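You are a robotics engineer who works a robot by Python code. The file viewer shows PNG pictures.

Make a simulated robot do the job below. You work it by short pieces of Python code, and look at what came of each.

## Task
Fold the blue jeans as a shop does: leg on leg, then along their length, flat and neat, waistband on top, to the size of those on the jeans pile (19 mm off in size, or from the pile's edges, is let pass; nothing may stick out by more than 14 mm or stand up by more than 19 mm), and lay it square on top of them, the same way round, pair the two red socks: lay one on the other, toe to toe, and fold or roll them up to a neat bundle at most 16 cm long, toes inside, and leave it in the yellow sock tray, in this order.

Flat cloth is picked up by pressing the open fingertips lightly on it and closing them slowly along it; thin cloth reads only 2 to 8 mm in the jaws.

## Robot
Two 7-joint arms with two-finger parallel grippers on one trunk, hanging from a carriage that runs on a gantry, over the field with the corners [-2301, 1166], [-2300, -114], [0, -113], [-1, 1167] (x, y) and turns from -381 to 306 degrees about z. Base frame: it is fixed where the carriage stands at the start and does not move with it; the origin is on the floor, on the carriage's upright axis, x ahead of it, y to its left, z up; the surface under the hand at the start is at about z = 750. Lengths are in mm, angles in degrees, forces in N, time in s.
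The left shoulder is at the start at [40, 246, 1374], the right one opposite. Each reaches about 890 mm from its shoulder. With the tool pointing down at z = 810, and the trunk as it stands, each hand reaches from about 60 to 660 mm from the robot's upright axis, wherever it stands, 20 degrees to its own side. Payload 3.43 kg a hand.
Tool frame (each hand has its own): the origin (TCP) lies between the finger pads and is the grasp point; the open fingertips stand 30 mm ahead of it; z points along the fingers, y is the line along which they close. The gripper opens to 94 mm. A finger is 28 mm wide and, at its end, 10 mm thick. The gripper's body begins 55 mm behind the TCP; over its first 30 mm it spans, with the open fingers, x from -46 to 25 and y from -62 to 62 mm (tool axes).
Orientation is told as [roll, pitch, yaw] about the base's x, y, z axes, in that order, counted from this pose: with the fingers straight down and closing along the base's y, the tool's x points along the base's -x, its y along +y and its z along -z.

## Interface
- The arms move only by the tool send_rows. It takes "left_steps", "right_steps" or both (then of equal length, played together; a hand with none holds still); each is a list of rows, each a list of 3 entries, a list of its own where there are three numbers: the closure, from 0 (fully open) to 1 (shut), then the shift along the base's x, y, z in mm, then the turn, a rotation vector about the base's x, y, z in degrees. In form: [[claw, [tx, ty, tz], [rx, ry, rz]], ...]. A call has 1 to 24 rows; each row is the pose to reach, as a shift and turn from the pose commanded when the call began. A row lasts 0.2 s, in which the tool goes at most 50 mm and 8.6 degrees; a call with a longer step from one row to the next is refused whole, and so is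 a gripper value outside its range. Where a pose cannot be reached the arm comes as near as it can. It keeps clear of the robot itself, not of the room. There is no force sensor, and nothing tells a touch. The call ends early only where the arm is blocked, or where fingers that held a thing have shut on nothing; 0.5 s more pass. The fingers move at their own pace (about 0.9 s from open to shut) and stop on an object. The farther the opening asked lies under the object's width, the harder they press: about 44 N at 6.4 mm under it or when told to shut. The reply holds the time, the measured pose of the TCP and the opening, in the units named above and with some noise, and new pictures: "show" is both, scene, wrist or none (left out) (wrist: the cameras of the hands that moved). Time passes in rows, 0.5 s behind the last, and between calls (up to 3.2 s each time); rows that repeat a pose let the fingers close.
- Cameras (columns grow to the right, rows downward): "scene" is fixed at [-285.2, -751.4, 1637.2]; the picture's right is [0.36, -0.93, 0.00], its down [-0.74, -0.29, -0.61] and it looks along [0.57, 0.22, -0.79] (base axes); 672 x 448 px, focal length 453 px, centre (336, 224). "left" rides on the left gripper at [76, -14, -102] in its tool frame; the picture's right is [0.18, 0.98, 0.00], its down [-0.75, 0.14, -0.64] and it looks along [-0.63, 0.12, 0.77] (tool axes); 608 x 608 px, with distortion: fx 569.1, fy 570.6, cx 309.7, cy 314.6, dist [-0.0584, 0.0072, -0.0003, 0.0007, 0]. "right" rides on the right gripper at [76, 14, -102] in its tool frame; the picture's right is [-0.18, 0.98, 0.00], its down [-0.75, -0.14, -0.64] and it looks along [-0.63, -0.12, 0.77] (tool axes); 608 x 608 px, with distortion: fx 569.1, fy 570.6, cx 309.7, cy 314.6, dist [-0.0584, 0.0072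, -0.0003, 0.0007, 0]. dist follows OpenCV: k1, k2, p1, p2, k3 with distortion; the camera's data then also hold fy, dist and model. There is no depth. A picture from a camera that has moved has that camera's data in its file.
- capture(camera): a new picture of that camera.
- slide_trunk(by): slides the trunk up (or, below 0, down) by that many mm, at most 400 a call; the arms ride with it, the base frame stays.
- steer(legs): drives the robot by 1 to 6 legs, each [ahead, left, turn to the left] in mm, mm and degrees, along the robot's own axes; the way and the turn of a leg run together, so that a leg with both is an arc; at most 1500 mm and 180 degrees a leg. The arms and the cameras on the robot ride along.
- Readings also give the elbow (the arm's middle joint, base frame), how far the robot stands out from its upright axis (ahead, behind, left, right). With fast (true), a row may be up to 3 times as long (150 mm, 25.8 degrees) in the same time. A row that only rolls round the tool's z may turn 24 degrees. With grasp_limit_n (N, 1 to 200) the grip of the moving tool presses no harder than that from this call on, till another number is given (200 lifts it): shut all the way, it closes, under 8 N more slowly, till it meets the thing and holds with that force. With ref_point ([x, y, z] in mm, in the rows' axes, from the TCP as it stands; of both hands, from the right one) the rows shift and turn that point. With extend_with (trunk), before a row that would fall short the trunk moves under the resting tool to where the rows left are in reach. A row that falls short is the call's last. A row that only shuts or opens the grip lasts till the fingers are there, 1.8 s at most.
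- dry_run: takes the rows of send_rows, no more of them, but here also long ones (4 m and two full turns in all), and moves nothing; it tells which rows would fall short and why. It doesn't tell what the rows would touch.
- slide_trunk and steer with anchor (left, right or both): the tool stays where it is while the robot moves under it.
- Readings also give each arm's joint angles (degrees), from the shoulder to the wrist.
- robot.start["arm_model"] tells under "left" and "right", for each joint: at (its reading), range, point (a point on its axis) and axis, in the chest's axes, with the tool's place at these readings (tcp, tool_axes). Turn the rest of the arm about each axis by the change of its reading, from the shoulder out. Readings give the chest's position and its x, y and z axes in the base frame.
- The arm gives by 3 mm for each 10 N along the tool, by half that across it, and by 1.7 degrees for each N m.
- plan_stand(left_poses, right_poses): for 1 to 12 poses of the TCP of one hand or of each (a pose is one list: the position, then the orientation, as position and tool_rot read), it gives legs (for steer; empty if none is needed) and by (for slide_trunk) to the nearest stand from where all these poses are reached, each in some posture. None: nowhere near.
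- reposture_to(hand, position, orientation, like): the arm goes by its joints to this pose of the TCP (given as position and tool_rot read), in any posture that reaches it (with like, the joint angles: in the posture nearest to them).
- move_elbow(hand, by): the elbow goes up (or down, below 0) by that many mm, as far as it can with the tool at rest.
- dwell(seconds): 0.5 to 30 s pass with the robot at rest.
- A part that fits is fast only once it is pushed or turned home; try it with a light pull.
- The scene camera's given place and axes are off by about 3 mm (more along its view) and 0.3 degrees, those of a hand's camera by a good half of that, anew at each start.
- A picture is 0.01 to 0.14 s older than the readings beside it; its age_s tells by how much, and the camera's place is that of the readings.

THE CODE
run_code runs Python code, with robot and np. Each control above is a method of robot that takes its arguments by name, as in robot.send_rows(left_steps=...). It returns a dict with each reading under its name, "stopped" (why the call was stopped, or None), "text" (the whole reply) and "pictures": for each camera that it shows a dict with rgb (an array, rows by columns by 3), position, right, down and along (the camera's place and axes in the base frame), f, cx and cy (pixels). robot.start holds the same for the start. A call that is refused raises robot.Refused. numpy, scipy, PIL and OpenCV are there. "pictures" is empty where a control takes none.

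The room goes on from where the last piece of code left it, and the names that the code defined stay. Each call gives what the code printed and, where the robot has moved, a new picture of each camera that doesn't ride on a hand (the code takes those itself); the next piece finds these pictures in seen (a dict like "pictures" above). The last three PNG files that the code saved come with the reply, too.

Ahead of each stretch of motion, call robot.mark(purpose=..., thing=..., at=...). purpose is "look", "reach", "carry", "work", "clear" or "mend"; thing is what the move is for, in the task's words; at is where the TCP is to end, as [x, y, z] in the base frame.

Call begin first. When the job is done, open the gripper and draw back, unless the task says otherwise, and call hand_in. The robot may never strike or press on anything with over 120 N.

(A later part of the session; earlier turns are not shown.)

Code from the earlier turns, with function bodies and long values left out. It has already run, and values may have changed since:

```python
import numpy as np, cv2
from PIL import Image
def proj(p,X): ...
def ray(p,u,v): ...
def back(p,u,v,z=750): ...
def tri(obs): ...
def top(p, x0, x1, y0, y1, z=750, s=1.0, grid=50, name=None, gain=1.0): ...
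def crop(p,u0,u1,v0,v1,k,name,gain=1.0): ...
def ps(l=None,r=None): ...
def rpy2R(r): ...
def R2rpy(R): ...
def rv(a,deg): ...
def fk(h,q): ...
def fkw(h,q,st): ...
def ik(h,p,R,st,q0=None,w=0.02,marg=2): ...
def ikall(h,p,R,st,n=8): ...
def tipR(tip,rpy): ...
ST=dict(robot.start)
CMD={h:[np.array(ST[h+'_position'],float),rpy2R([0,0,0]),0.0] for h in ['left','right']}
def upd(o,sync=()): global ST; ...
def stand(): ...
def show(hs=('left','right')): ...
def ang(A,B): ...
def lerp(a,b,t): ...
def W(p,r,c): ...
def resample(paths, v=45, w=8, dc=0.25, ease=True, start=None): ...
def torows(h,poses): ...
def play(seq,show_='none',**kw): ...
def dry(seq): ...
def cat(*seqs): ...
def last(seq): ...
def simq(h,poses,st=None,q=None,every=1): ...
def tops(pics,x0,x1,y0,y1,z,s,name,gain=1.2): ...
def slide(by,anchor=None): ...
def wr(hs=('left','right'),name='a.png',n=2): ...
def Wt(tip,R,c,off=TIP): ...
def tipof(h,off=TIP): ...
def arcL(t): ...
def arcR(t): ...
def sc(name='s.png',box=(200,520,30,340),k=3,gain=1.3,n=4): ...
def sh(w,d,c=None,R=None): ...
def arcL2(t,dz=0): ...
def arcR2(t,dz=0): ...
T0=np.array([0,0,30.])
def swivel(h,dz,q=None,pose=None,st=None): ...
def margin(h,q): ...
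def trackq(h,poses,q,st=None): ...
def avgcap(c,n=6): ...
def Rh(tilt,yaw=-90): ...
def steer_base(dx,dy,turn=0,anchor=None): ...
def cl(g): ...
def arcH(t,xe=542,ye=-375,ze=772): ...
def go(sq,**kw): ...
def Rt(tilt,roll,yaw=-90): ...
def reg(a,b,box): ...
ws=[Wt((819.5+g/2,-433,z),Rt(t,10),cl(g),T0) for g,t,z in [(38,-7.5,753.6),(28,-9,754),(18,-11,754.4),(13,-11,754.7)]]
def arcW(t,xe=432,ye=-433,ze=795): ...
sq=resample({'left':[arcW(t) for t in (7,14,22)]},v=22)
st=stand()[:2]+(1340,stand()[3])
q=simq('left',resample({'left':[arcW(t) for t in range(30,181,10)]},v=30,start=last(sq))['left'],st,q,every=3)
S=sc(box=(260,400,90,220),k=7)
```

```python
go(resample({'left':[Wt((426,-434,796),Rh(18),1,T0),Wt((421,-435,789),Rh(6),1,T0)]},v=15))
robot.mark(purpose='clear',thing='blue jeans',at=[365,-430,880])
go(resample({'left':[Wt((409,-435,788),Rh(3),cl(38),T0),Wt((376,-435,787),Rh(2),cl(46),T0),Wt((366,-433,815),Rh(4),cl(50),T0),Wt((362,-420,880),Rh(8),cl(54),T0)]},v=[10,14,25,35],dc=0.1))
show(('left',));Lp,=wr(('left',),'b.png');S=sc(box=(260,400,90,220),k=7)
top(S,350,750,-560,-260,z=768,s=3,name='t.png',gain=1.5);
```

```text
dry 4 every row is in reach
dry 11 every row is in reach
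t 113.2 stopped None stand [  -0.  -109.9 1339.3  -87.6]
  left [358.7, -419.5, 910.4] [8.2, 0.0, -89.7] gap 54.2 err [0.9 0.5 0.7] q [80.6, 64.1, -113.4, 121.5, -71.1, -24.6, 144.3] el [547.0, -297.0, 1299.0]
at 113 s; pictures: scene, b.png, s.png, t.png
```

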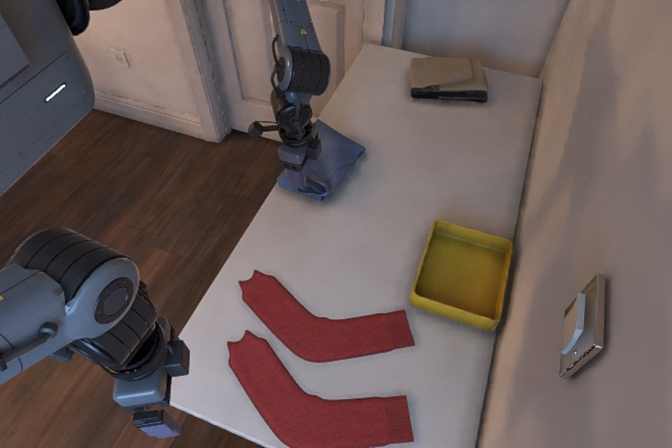

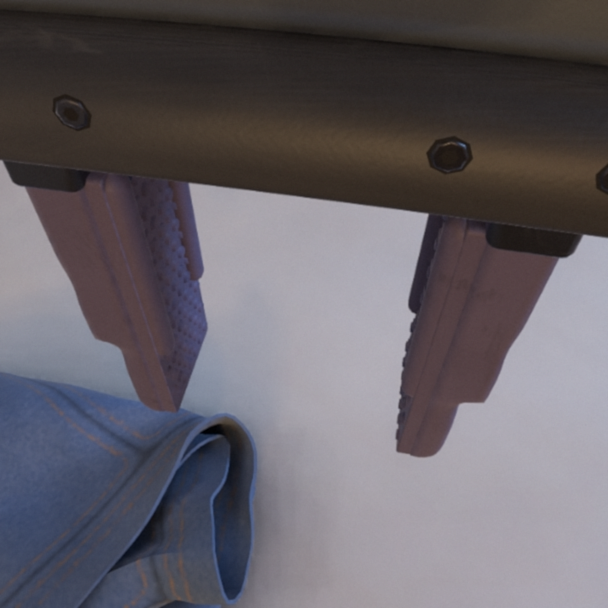

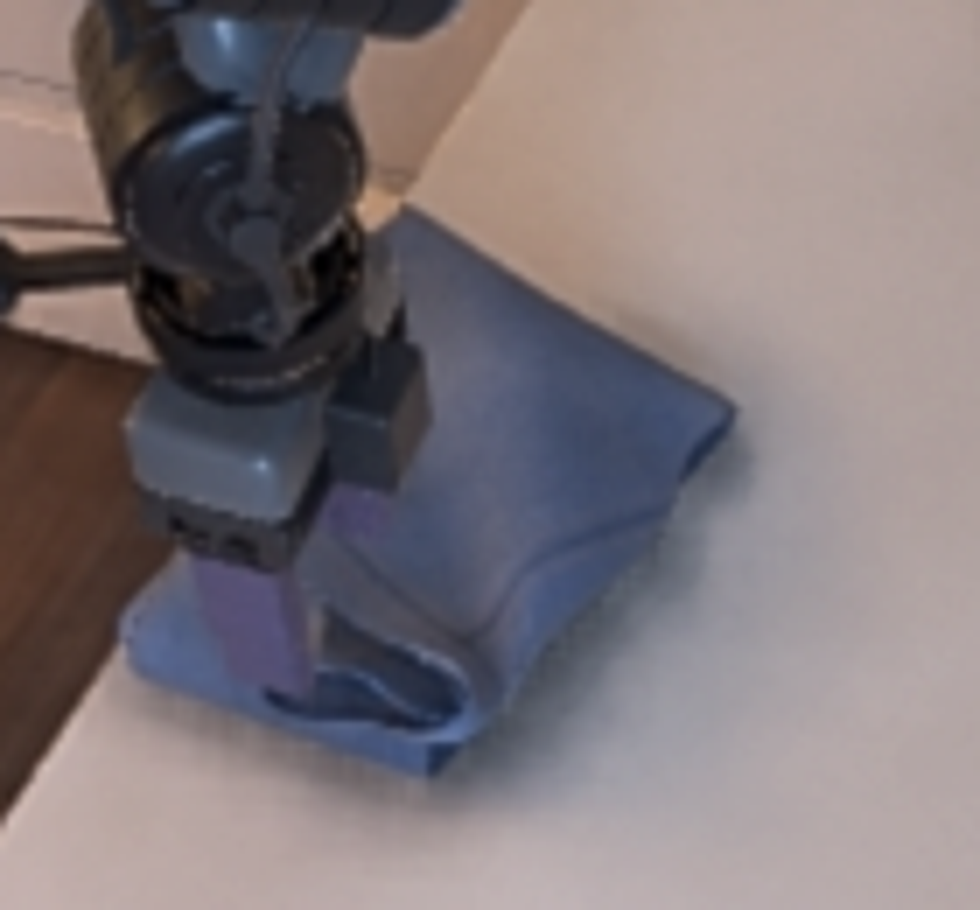

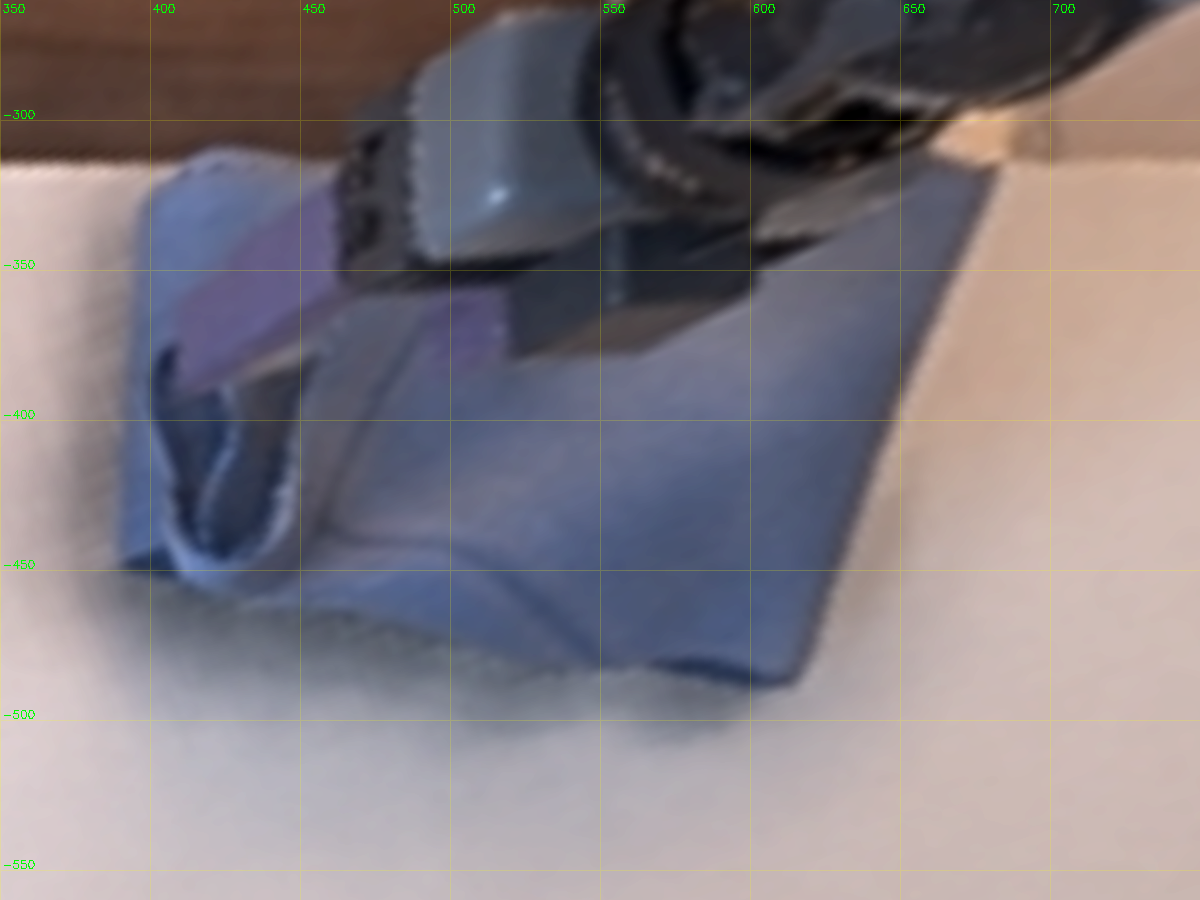

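```python
robot.mark(purpose='look',thing='blue jeans: slanted waist fold',at=[500,-290,960])
go(resample({'left':[W((500,-290,960),Rt(0,8),cl(80))]},v=40))
show(('left',));Lv=avgcap('left',4);Image.fromarray(Lv['rgb'][::-1,::-1]).resize((1216,1216),Image.BICUBIC).save('b.png');S=sc(box=(260,400,90,220),k=7,n=8)
tops([S,Lv],360,720,-540,-260,775,2.6,'t.png',1.4)
```

```text
dry 6 every row is in reach
t 114.9 stopped None stand [-1.0000e-01 -1.1010e+02  1.3404e+03 -8.7600e+01]
  left [500.6, -289.7, 961.6] [0.3, -8.4, -89.7] gap 80.3 err [0.6 0.3 1.6] q [81.4, 116.8, -111.3, 131.0, -56.3, -16.7, 95.5] el [557.0, 1.0, 1348.0]
at 115 s; pictures: scene, b.png, s.png, t.png
```

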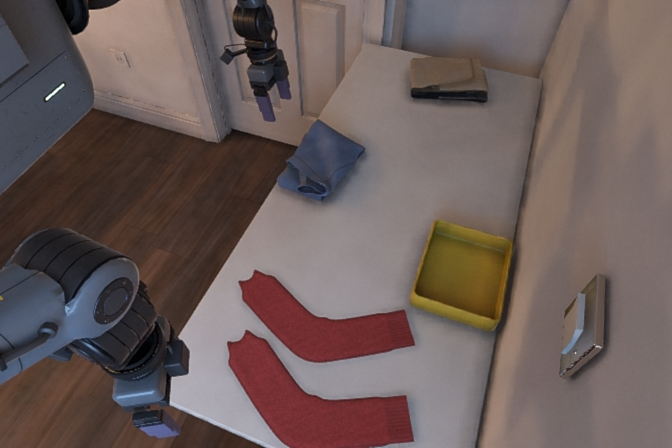

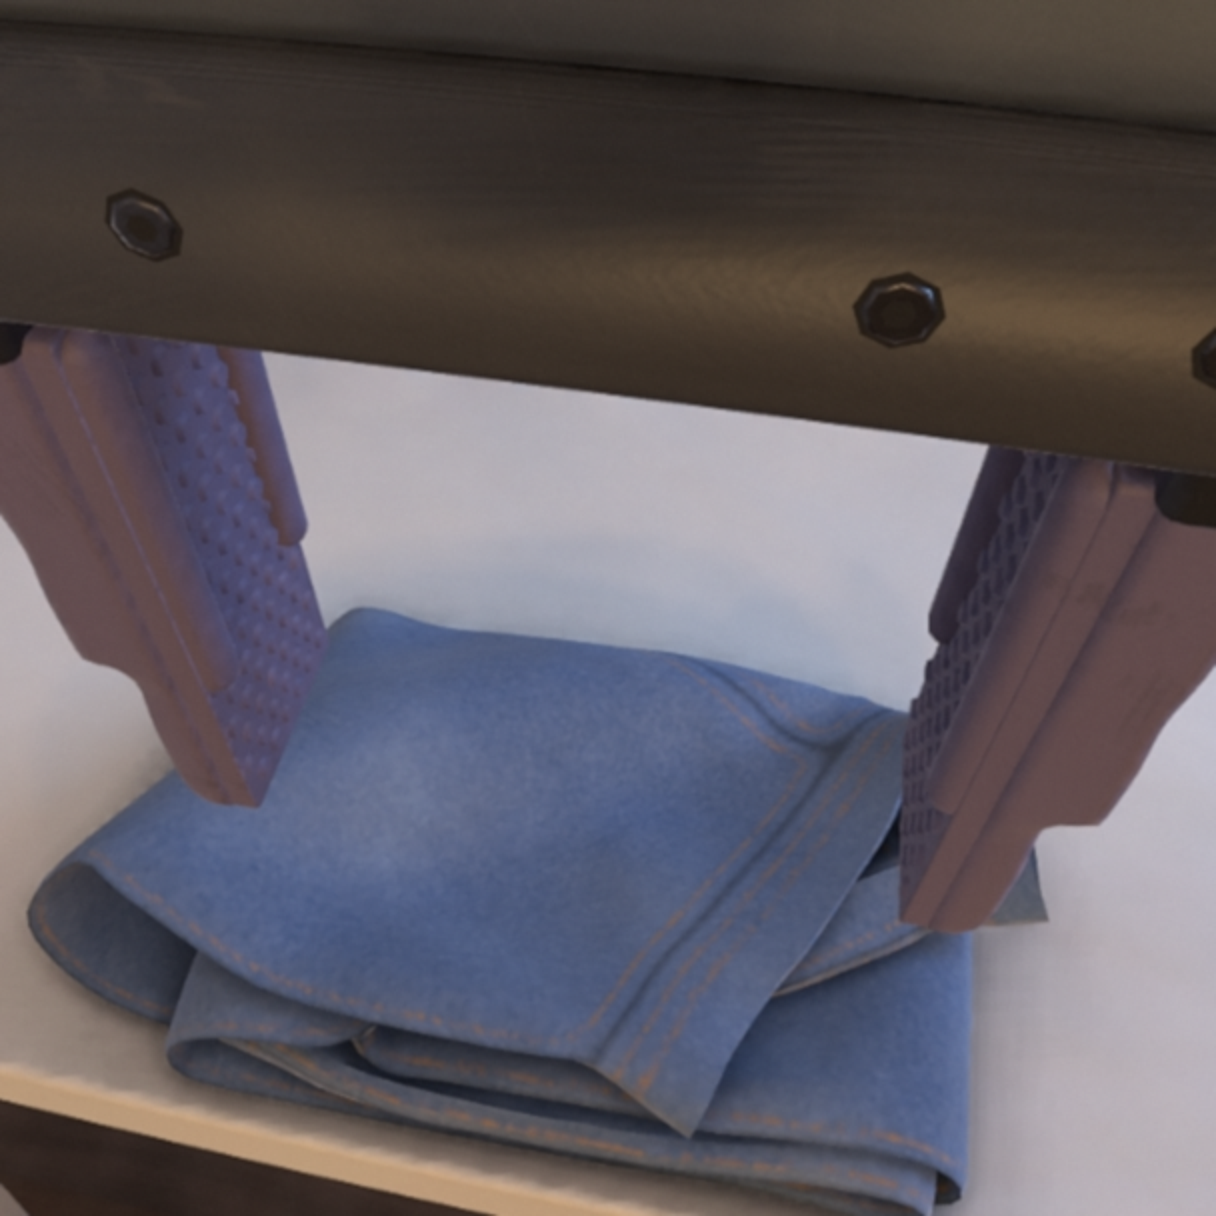

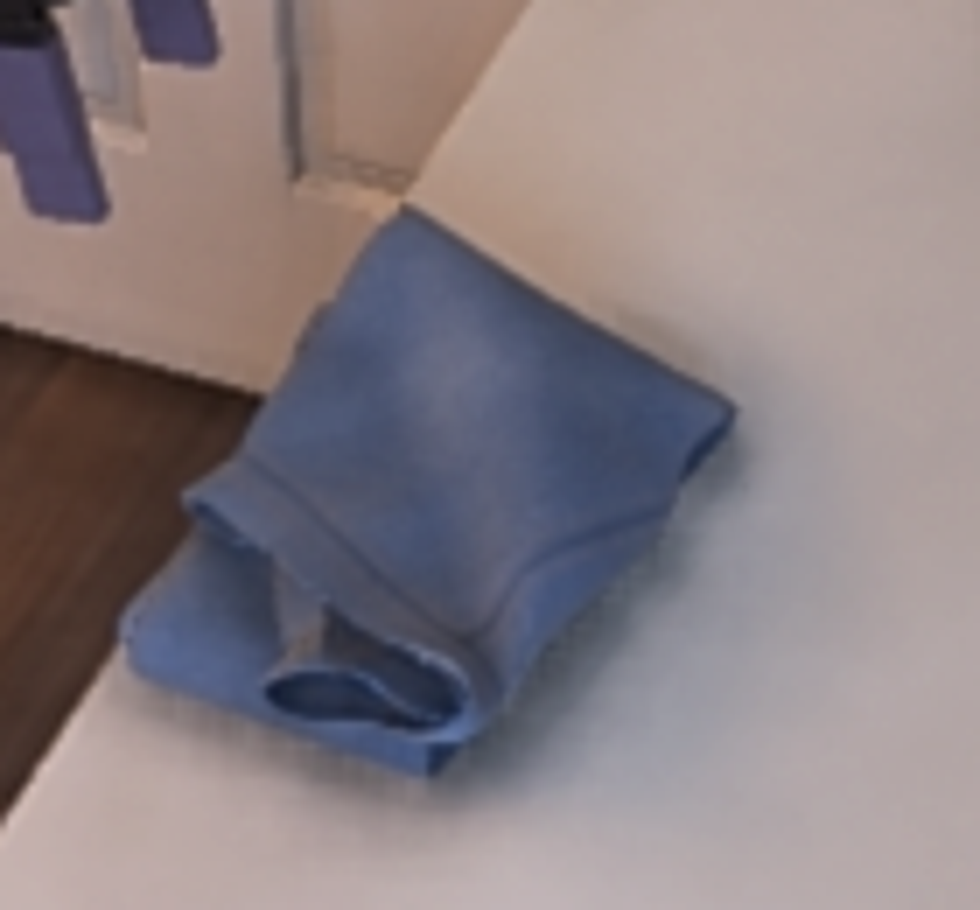

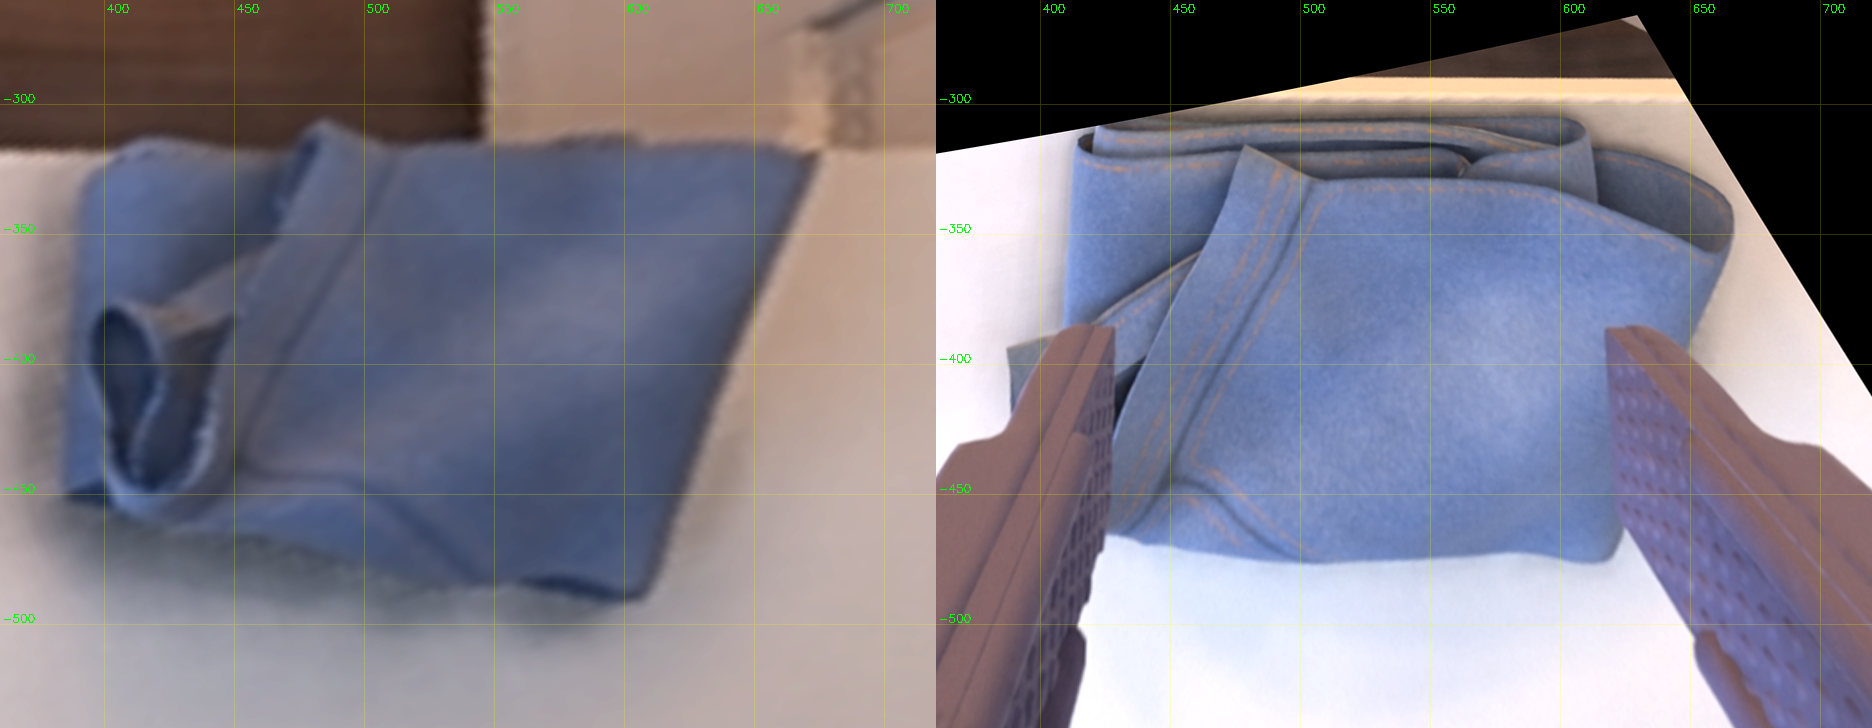

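```python
def lv(x,y): return (607.25-x/2,607.25-y/2)
def sv(x,y,u0=260,v0=90,k=7): return (u0+(x+.5)/k-.5,v0+(y+.5)/k-.5)
for n,a,b in [('outer corner',(692,1135),(185,497)),('seam junction',(835,745),(480,640)),('band line at outer seam',(600,1060),(247,455)),('inner corner',(1047,920),(265,690)),('fold top outer',(80,862),(405,208)),('fold inner end',(362,608),(735,408))]:
    X,e=tri([(Lv,*lv(*a)),(S,*sv(*b))]);print(n,X.round(),np.round(e,1))
crop(S,275,345,150,205,16,'a.png',1.7)
```

```text
outer corner [ 477. -313.  782.] [1.1 1.1]
seam junction [ 450. -444.  779.] [0.8 0.8]
band line at outer seam [ 503. -326.  785.] [0.3 0.3]
inner corner [ 392. -384.  788.] [0.3 0.3]
fold top outer [ 637. -337.  808.] [1.4 1.4]
fold inner end [ 621. -486.  763.] [1.1 1.1]
at 115 s; pictures: a.png
```

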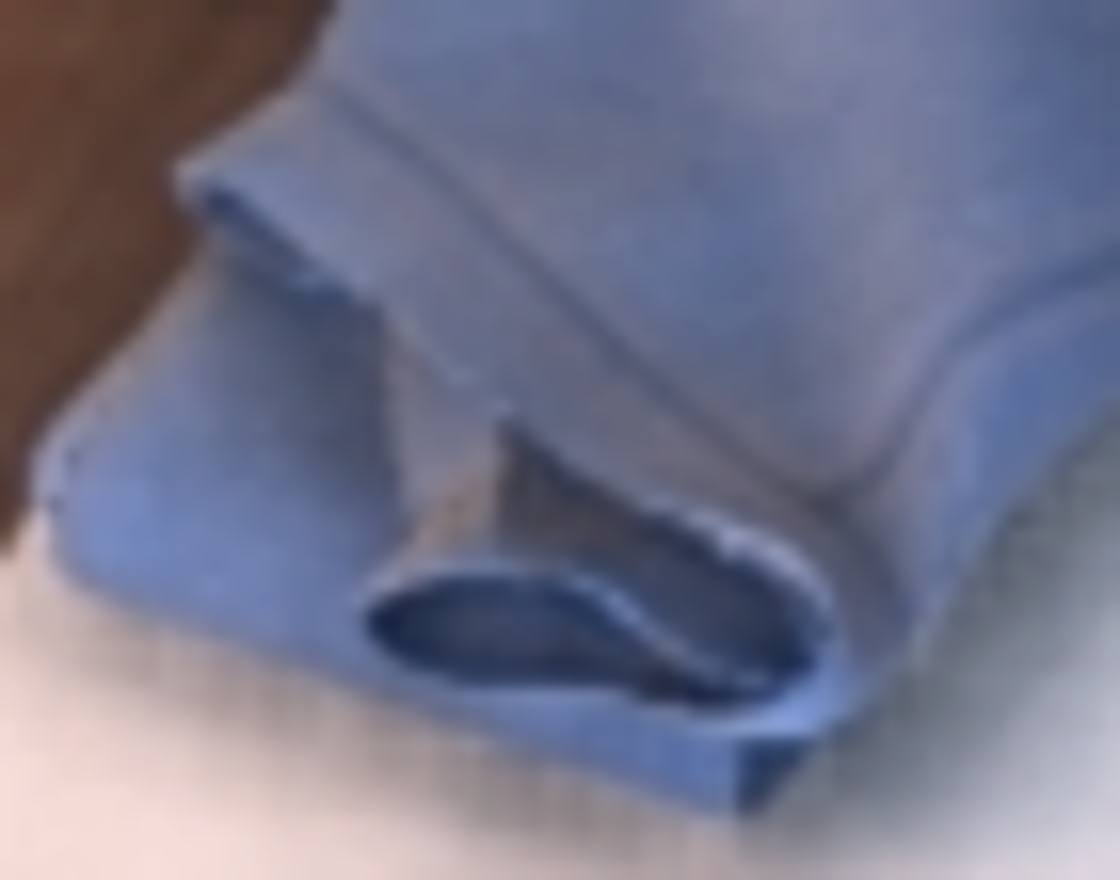

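```python
robot.mark(purpose='mend',thing='blue jeans: outer half of the waist',at=[480,-338,795])
Rg=Rh(0,-113)
go(resample({'left':[Wt((481,-334,830),Rg,cl(42),T0),Wt((479.6,-337.6,797),Rg,cl(40),T0)]},v=[35,20]))
show(('left',));Lp,=wr(('left',),'b.png');top(Lp,420,560,-420,-290,z=780,s=6,name='t.png',gain=1.3);
```

```text
dry 6 every row is in reach
t 116.5 stopped None stand [  -0.  -110.  1340.4  -87.6]
  left [480.3, -337.7, 828.1] [0.2, 0.1, -112.8] gap 56.1 err [ 0.7 -0.1  1.1] q [71.1, 84.7, -122.4, 110.2, -41.1, -17.5, 82.9] el [584.0, -174.0, 1306.0]
at 117 s; pictures: scene, b.png, t.png
```

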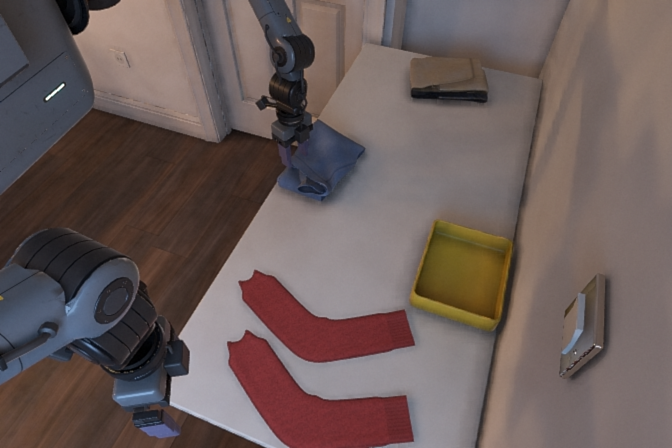

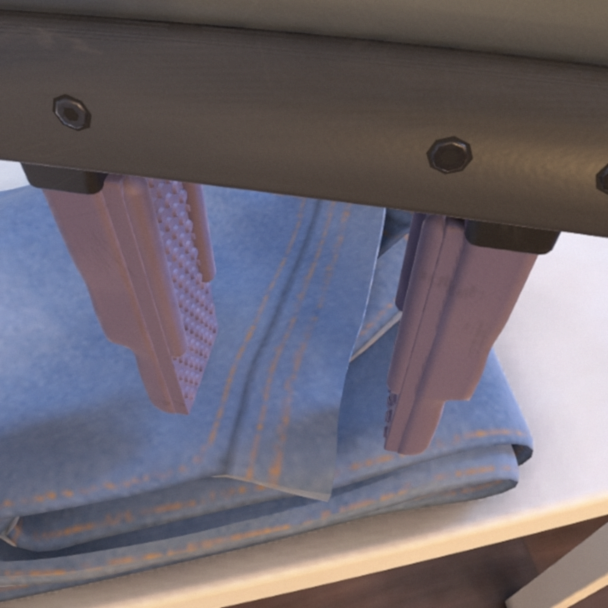

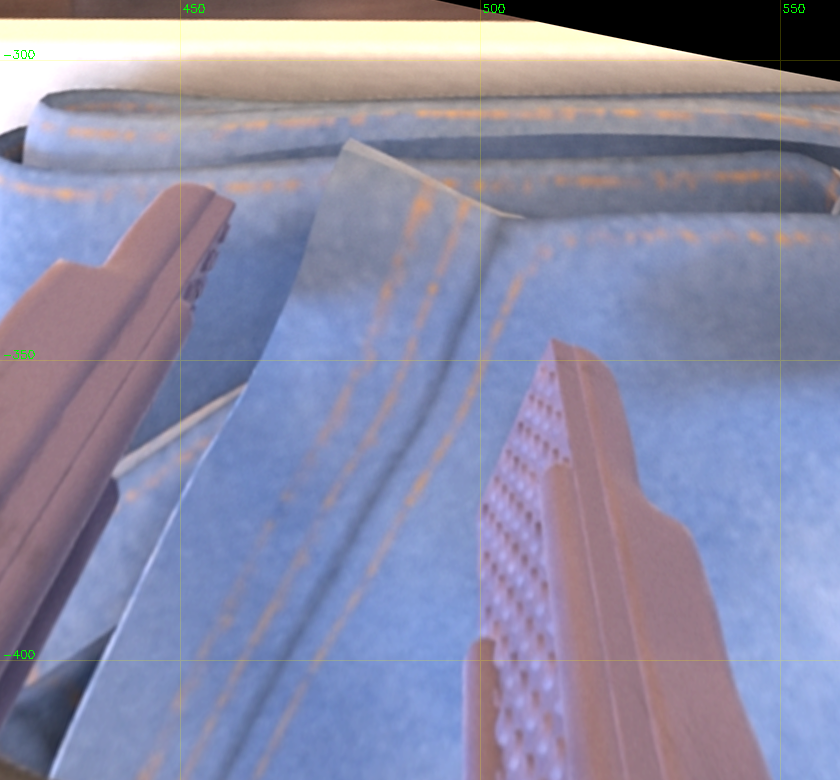

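```python
nrm=np.array([0.922,-0.387,0]);inner=np.array([498,-345,0.])
go(resample({'left':[Wt(inner-nrm*20+[0,0,766],Rg,cl(40),T0)]},v=9));print(tipof('left',T0),ST['left_finger_gap'])
ws=[Wt(inner-nrm*g/2+[0,0,766],Rg,cl(g),T0) for g in (28,16,7)];ws.append([ws[-1][0],Rg,1.0])
sq=resample({'left':ws},dc=0.07,ease=False);sq=cat(sq,{'left':[sq['left'][-1]]*2})
go(sq,grasp_limit_n=15);print(tipof('left',T0),ST['left_finger_gap']);Lp0,=wr(('left',),'a.png')
go(resample({'left':[Wt((490,-346,800),Rh(3,-111),1,T0)]},v=15));show(('left',));Lp,=wr(('left',),'b.png');S=sc(box=(260,400,90,220),k=7)
```

```text
dry 5 every row is in reach
[ 480.01682722 -337.19231213  767.80022846] 40.0
dry 9 every row is in reach
[ 495.20789211 -343.4168136   768.00022846] 12.1
dry 4 every row is in reach
t 122.6 stopped None stand [  -0.  -110.1 1340.4  -87.6]
  left [488.8, -345.4, 831.1] [3.2, -0.2, -110.7] gap 12.1 err [0.3 0.  1.1] q [69.6, 84.9, -120.0, 110.3, -41.5, -20.4, 84.9] el [584.0, -174.0, 1306.0]
at 123 s; pictures: scene, a.png, b.png, s.png
```

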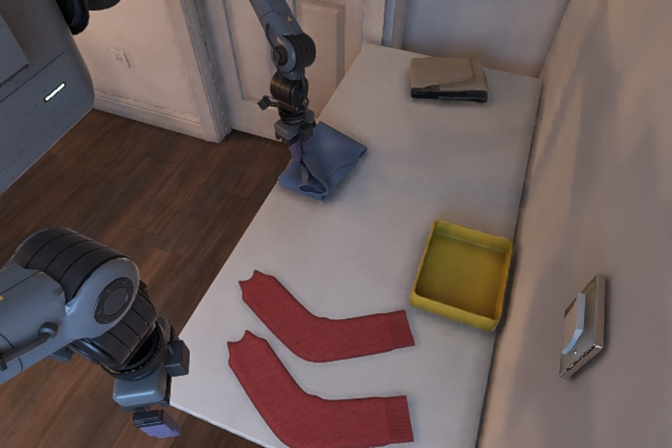

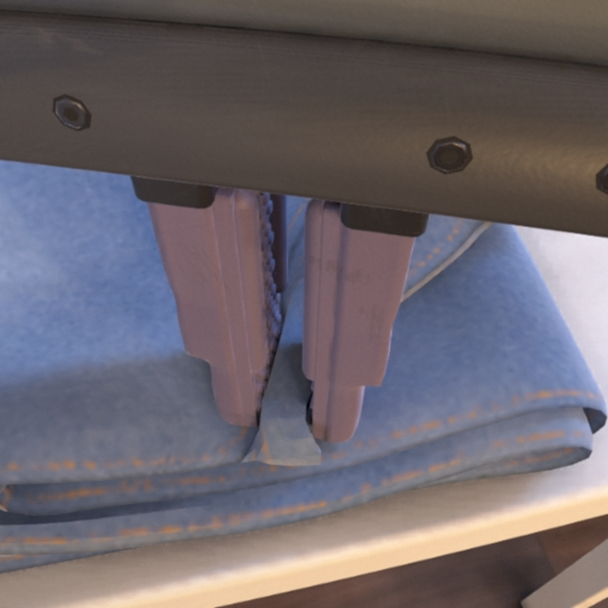

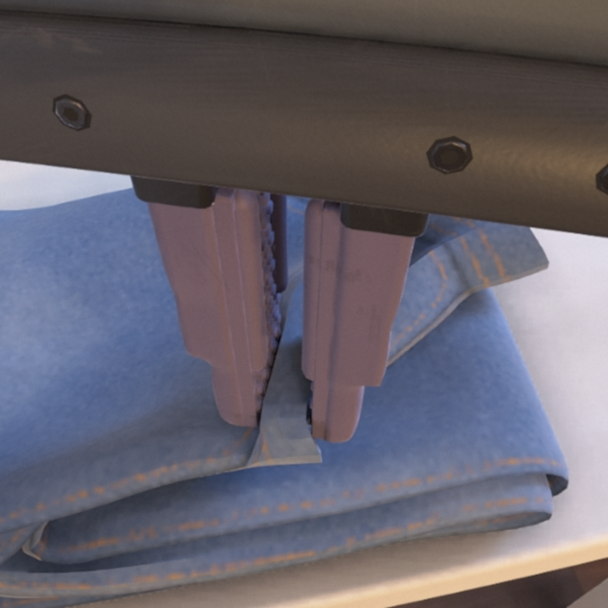

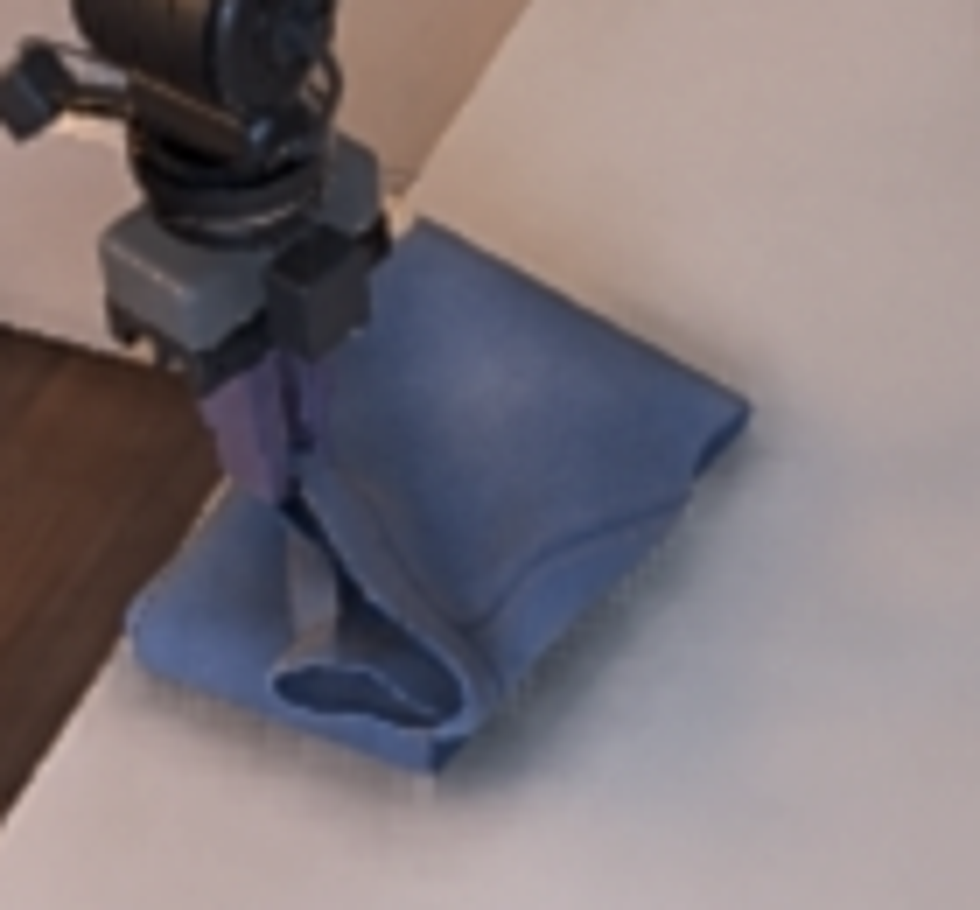

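```python
go(resample({'left':[Wt((470,-362,810),Rh(3,-104),1,T0),Wt((448,-385,812),Rh(3,-94),1,T0),Wt((432,-402,805),Rh(3,-85),1,T0)]},v=15))
show(('left',));Lp,=wr(('left',),'b.png');S=sc(box=(260,400,90,220),k=7)
tops([S,Lp],360,720,-540,-260,775,2.6,'t.png',1.4)
```

```text
dry 7 every row is in reach
t 124.4 stopped None stand [  -0.  -110.1 1340.4  -87.6]
  left [430.8, -402.7, 835.5] [3.3, -0.1, -84.9] gap 12.1 err [ 0.4 -0.6  0.5] q [69.5, 72.8, -114.0, 108.8, -51.3, -21.5, 123.8] el [567.0, -241.0, 1284.0]
at 124 s; pictures: scene, b.png, s.png, t.png
```

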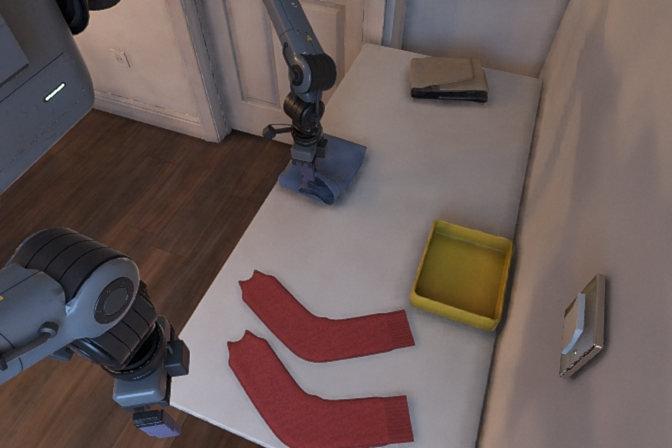

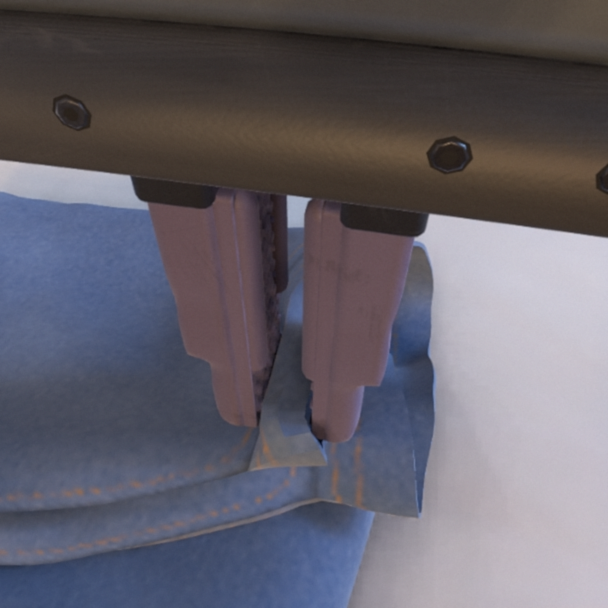

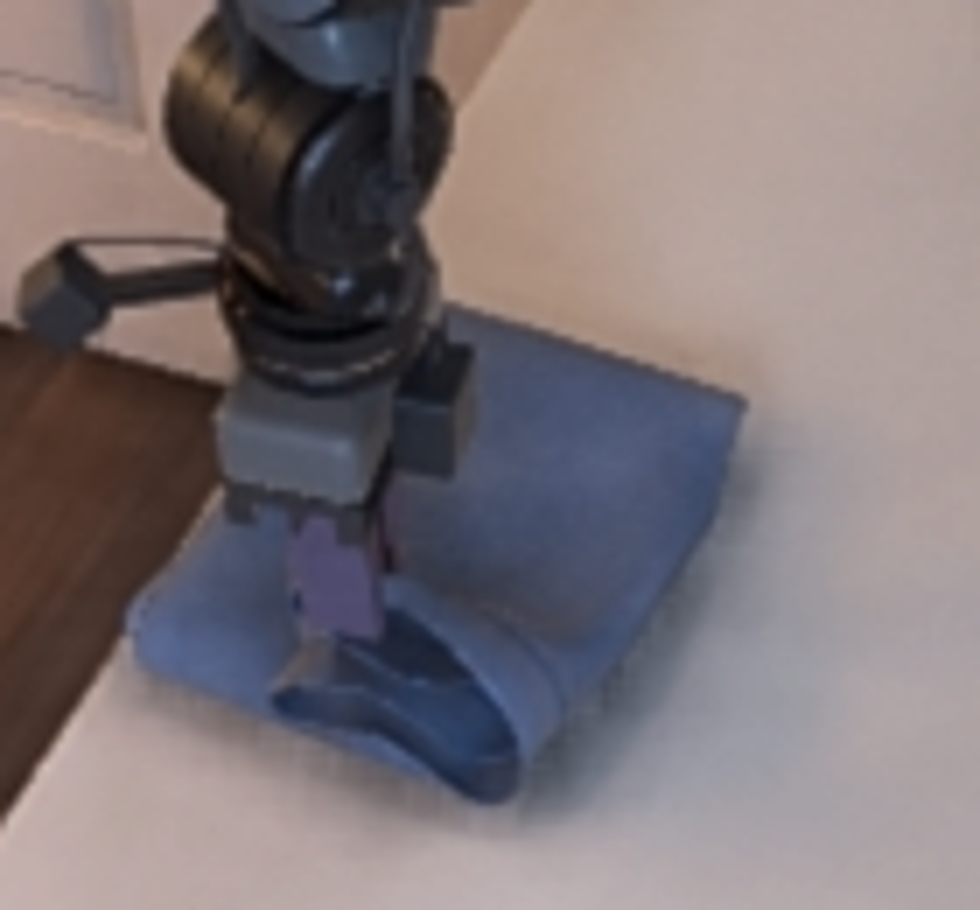

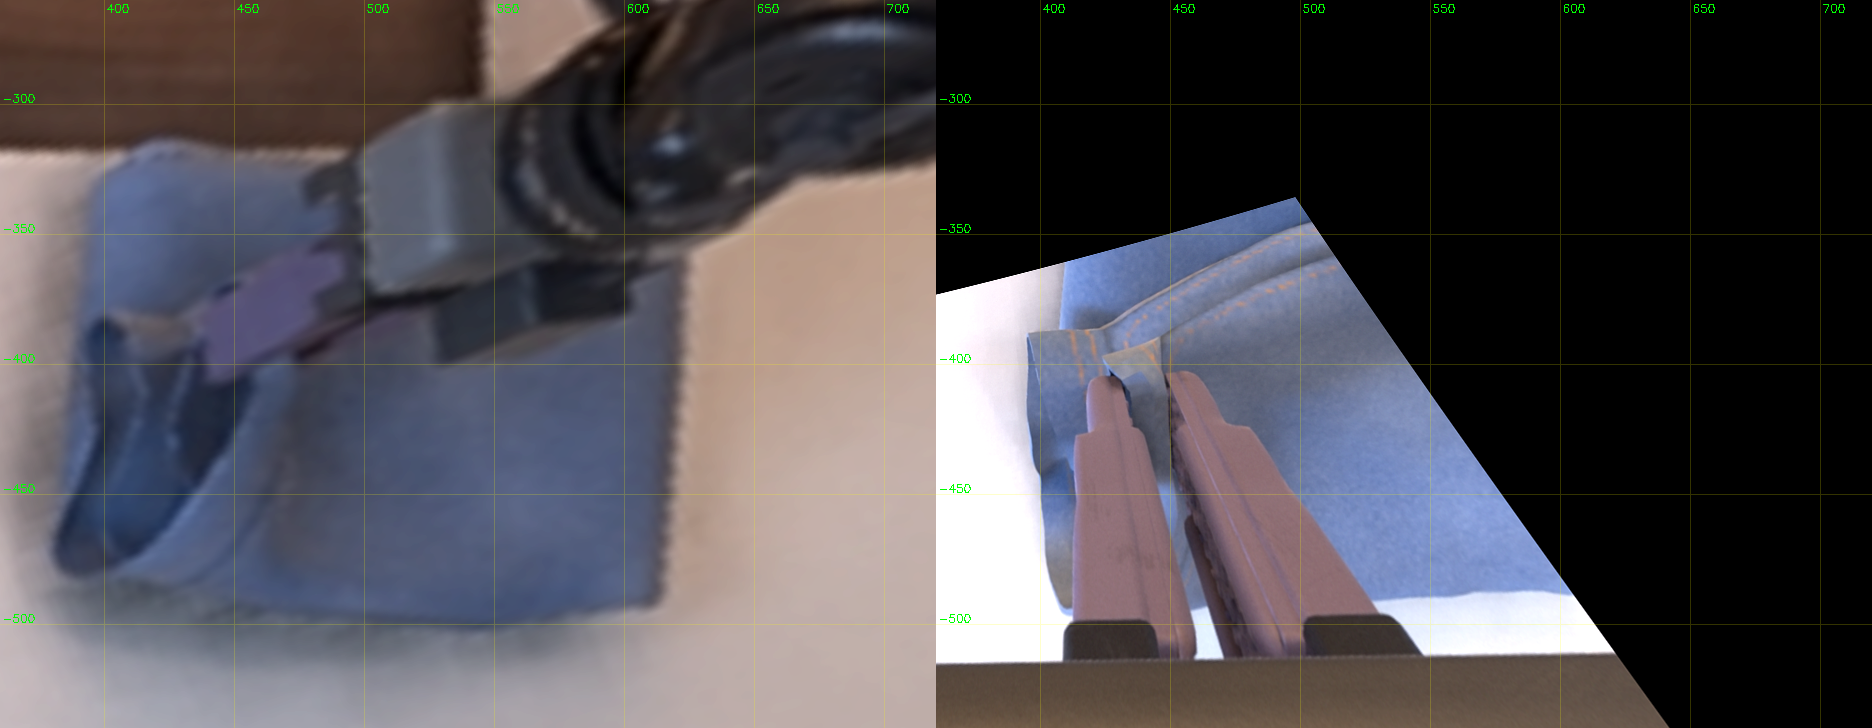

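```python
R_=Rh(2,-87)
go(resample({'left':[Wt((431,-401,782),R_,1,T0)]},v=10))
robot.mark(purpose='clear',thing='blue jeans',at=[500,-300,950])
go(resample({'left':[Wt((417,-401,782),R_,cl(42),T0),Wt((417,-400,812),R_,cl(50),T0),Wt((460,-350,880),Rt(0,4),cl(70),T0),W((505,-300,950),Rt(0,8),cl(90))]},v=[8,20,40,40],dc=0.09),grasp_limit_n=200)
show(('left',));Lv=avgcap('left',4);Image.fromarray(Lv['rgb'][::-1,::-1]).resize((1216,1216),Image.BICUBIC).save('b.png');S=sc(box=(260,400,90,220),k=7,n=8)
tops([S,Lv],360,720,-540,-260,775,2.6,'t.png',1.4)
```

```text
dry 4 every row is in reach
dry 13 every row is in reach
t 128.5 stopped None stand [  -0.  -110.  1340.   -87.6]
  left [505.4, -300.6, 951.4] [0.5, -7.8, -89.8] gap 89.9 err [ 0.4 -0.6  1.4] q [75.7, 112.7, -108.7, 128.6, -52.9, -16.2, 96.8] el [567.0, -23.0, 1356.0]
at 129 s; pictures: scene, b.png, s.png, t.png
```

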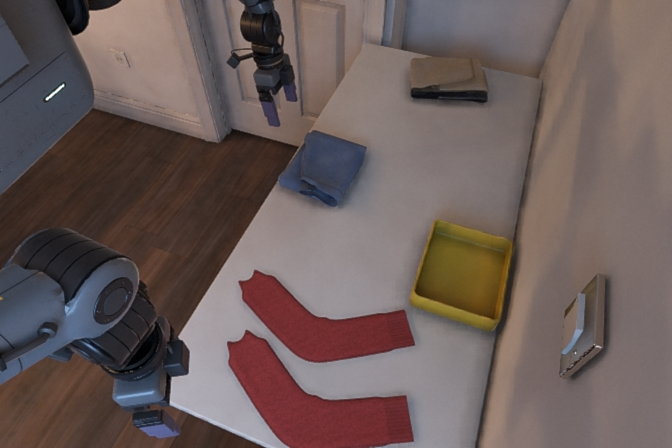

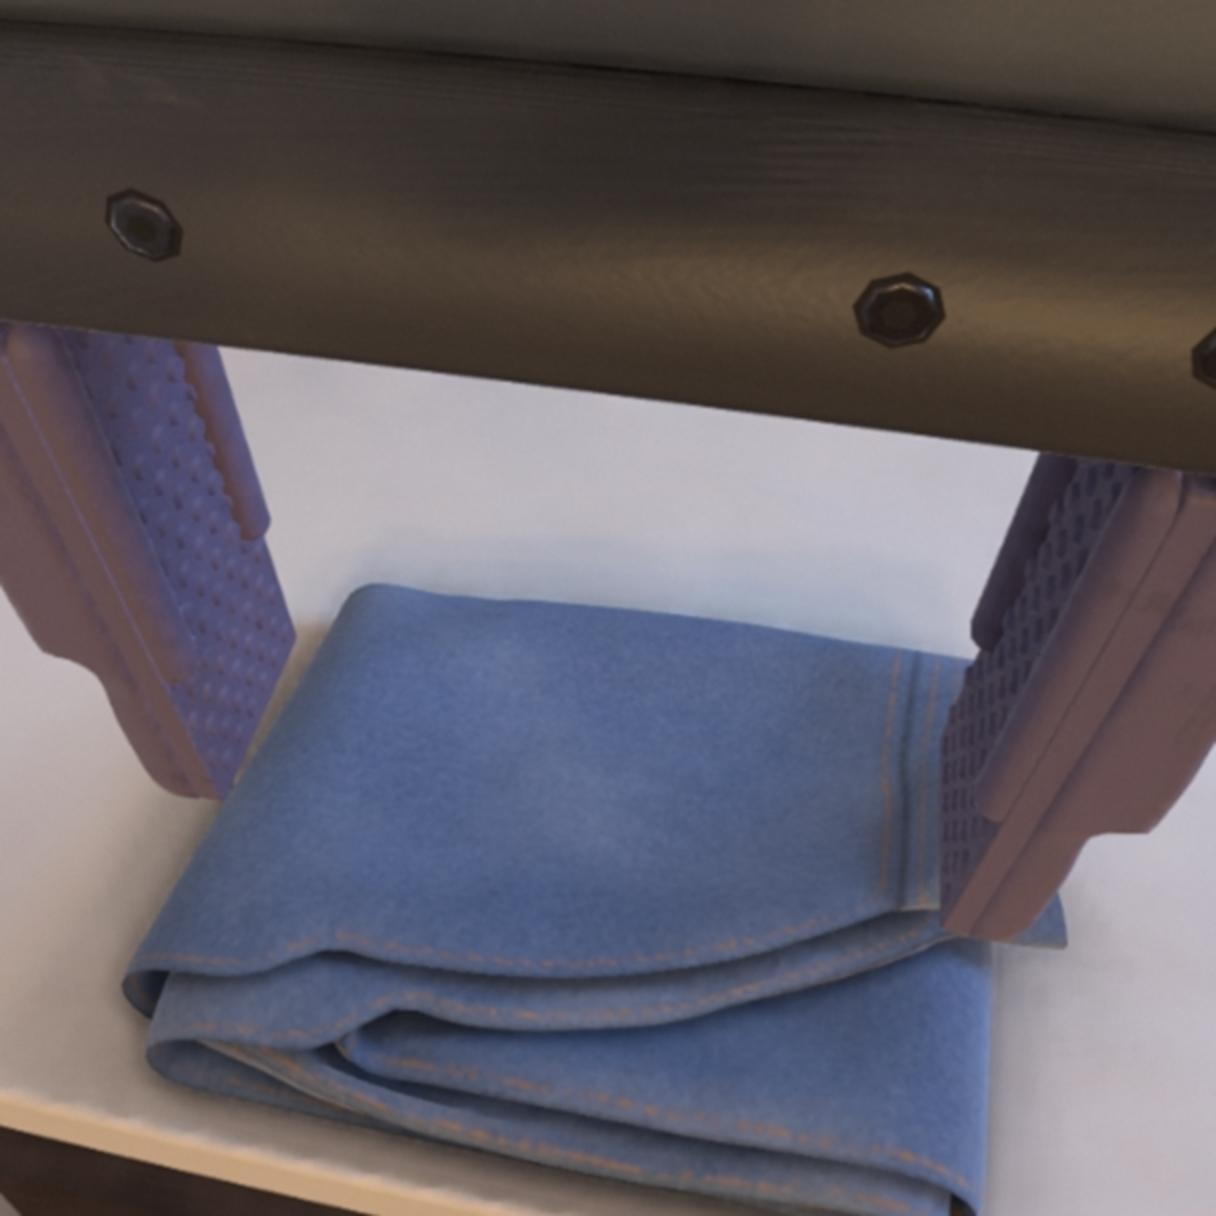

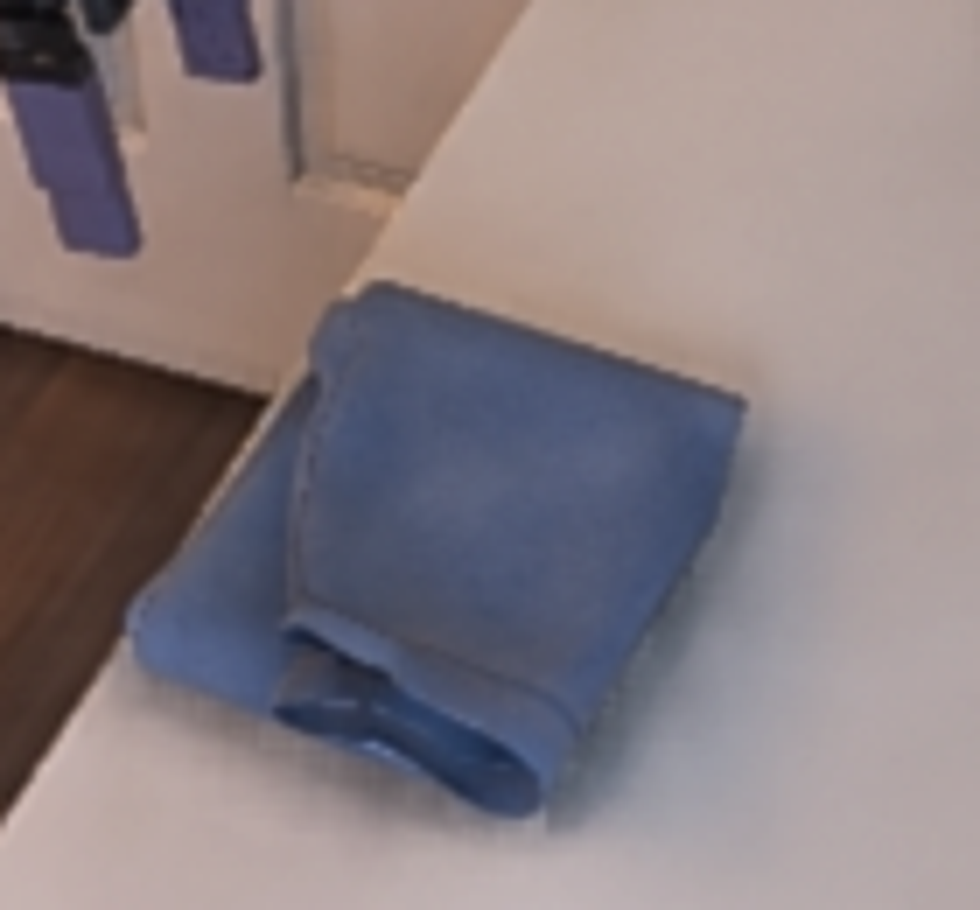

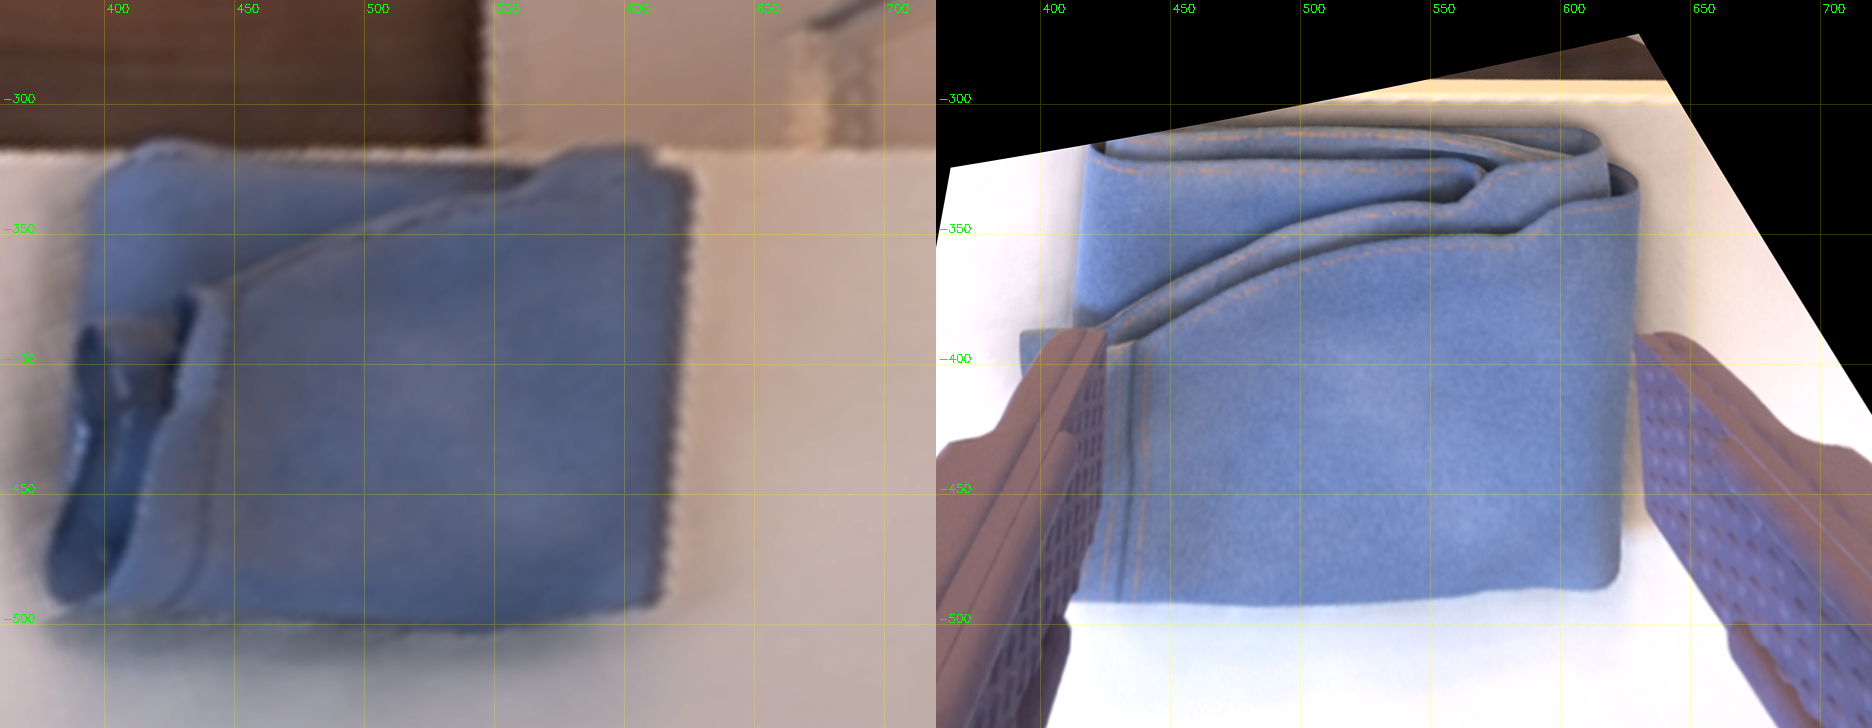

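```python
TM=np.array([-14,0,30.])
RP=rpy2R((0,50,149))
robot.mark(purpose='reach',thing='jeans pile (to draw it within reach)',at=[946,-568,815])
r=CMD['right']
sq=resample({'left':[Wt((720,-430,1030),rpy2R((0,25,-150)),cl(75),TM),Wt((935,-562,1095),RP,cl(56),TM)],'right':[sh(r,(-55,-25,65)),sh(r,(-110,-50,130))]},v=48,w=8.4)
go(sq);show()
slide(-270);show();Lp,=wr(('left',),'b.png');top(Lp,850,1150,-720,-440,z=787,s=3,name='t.png',gain=1.3);
```

```text
dry 17 every row is in reach
t 133.5 stopped None stand [  -0.  -110.2 1340.3  -87.6]
  left [923.1, -555.4, 1126.4] [0.4, 49.9, 149.1] gap 57.0 err [ 0.1 -0.6  1.4] q [-53.2, 119.0, -6.7, 52.2, -14.9, 4.2, -21.6] el [552.0, -274.0, 1412.0]
  right [-292.5, -520.9, 1165.0] [-0.1, 0.1, -60.2] gap 93.9 err [0.  0.  0.9] q [134.0, 57.2, -126.8, 124.1, -79.1, 19.4, 123.9] el [-509.0, -332.0, 1469.0]
None None
t 137.3 stopped None stand [-1.0000e-01 -1.1020e+02  1.0703e+03 -8.7600e+01]
  left [923.1, -555.5, 857.2] [0.6, 50.0, 149.3] gap 57.0 err [0. 0. 0.] q [-53.0, 119.0, -6.8, 52.2, -14.9, 4.1, -21.5] el [552.0, -274.0, 1143.0]
  right [-292.1, -521.0, 895.6] [-0.1, 0.0, -60.2] gap 93.9 err [0. 0. 0.] q [134.3, 57.1, -127.0, 124.1, -79.0, 19.6, 123.9] el [-508.0, -332.0, 1200.0]
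at 137 s; pictures: scene, b.png, t.png
```

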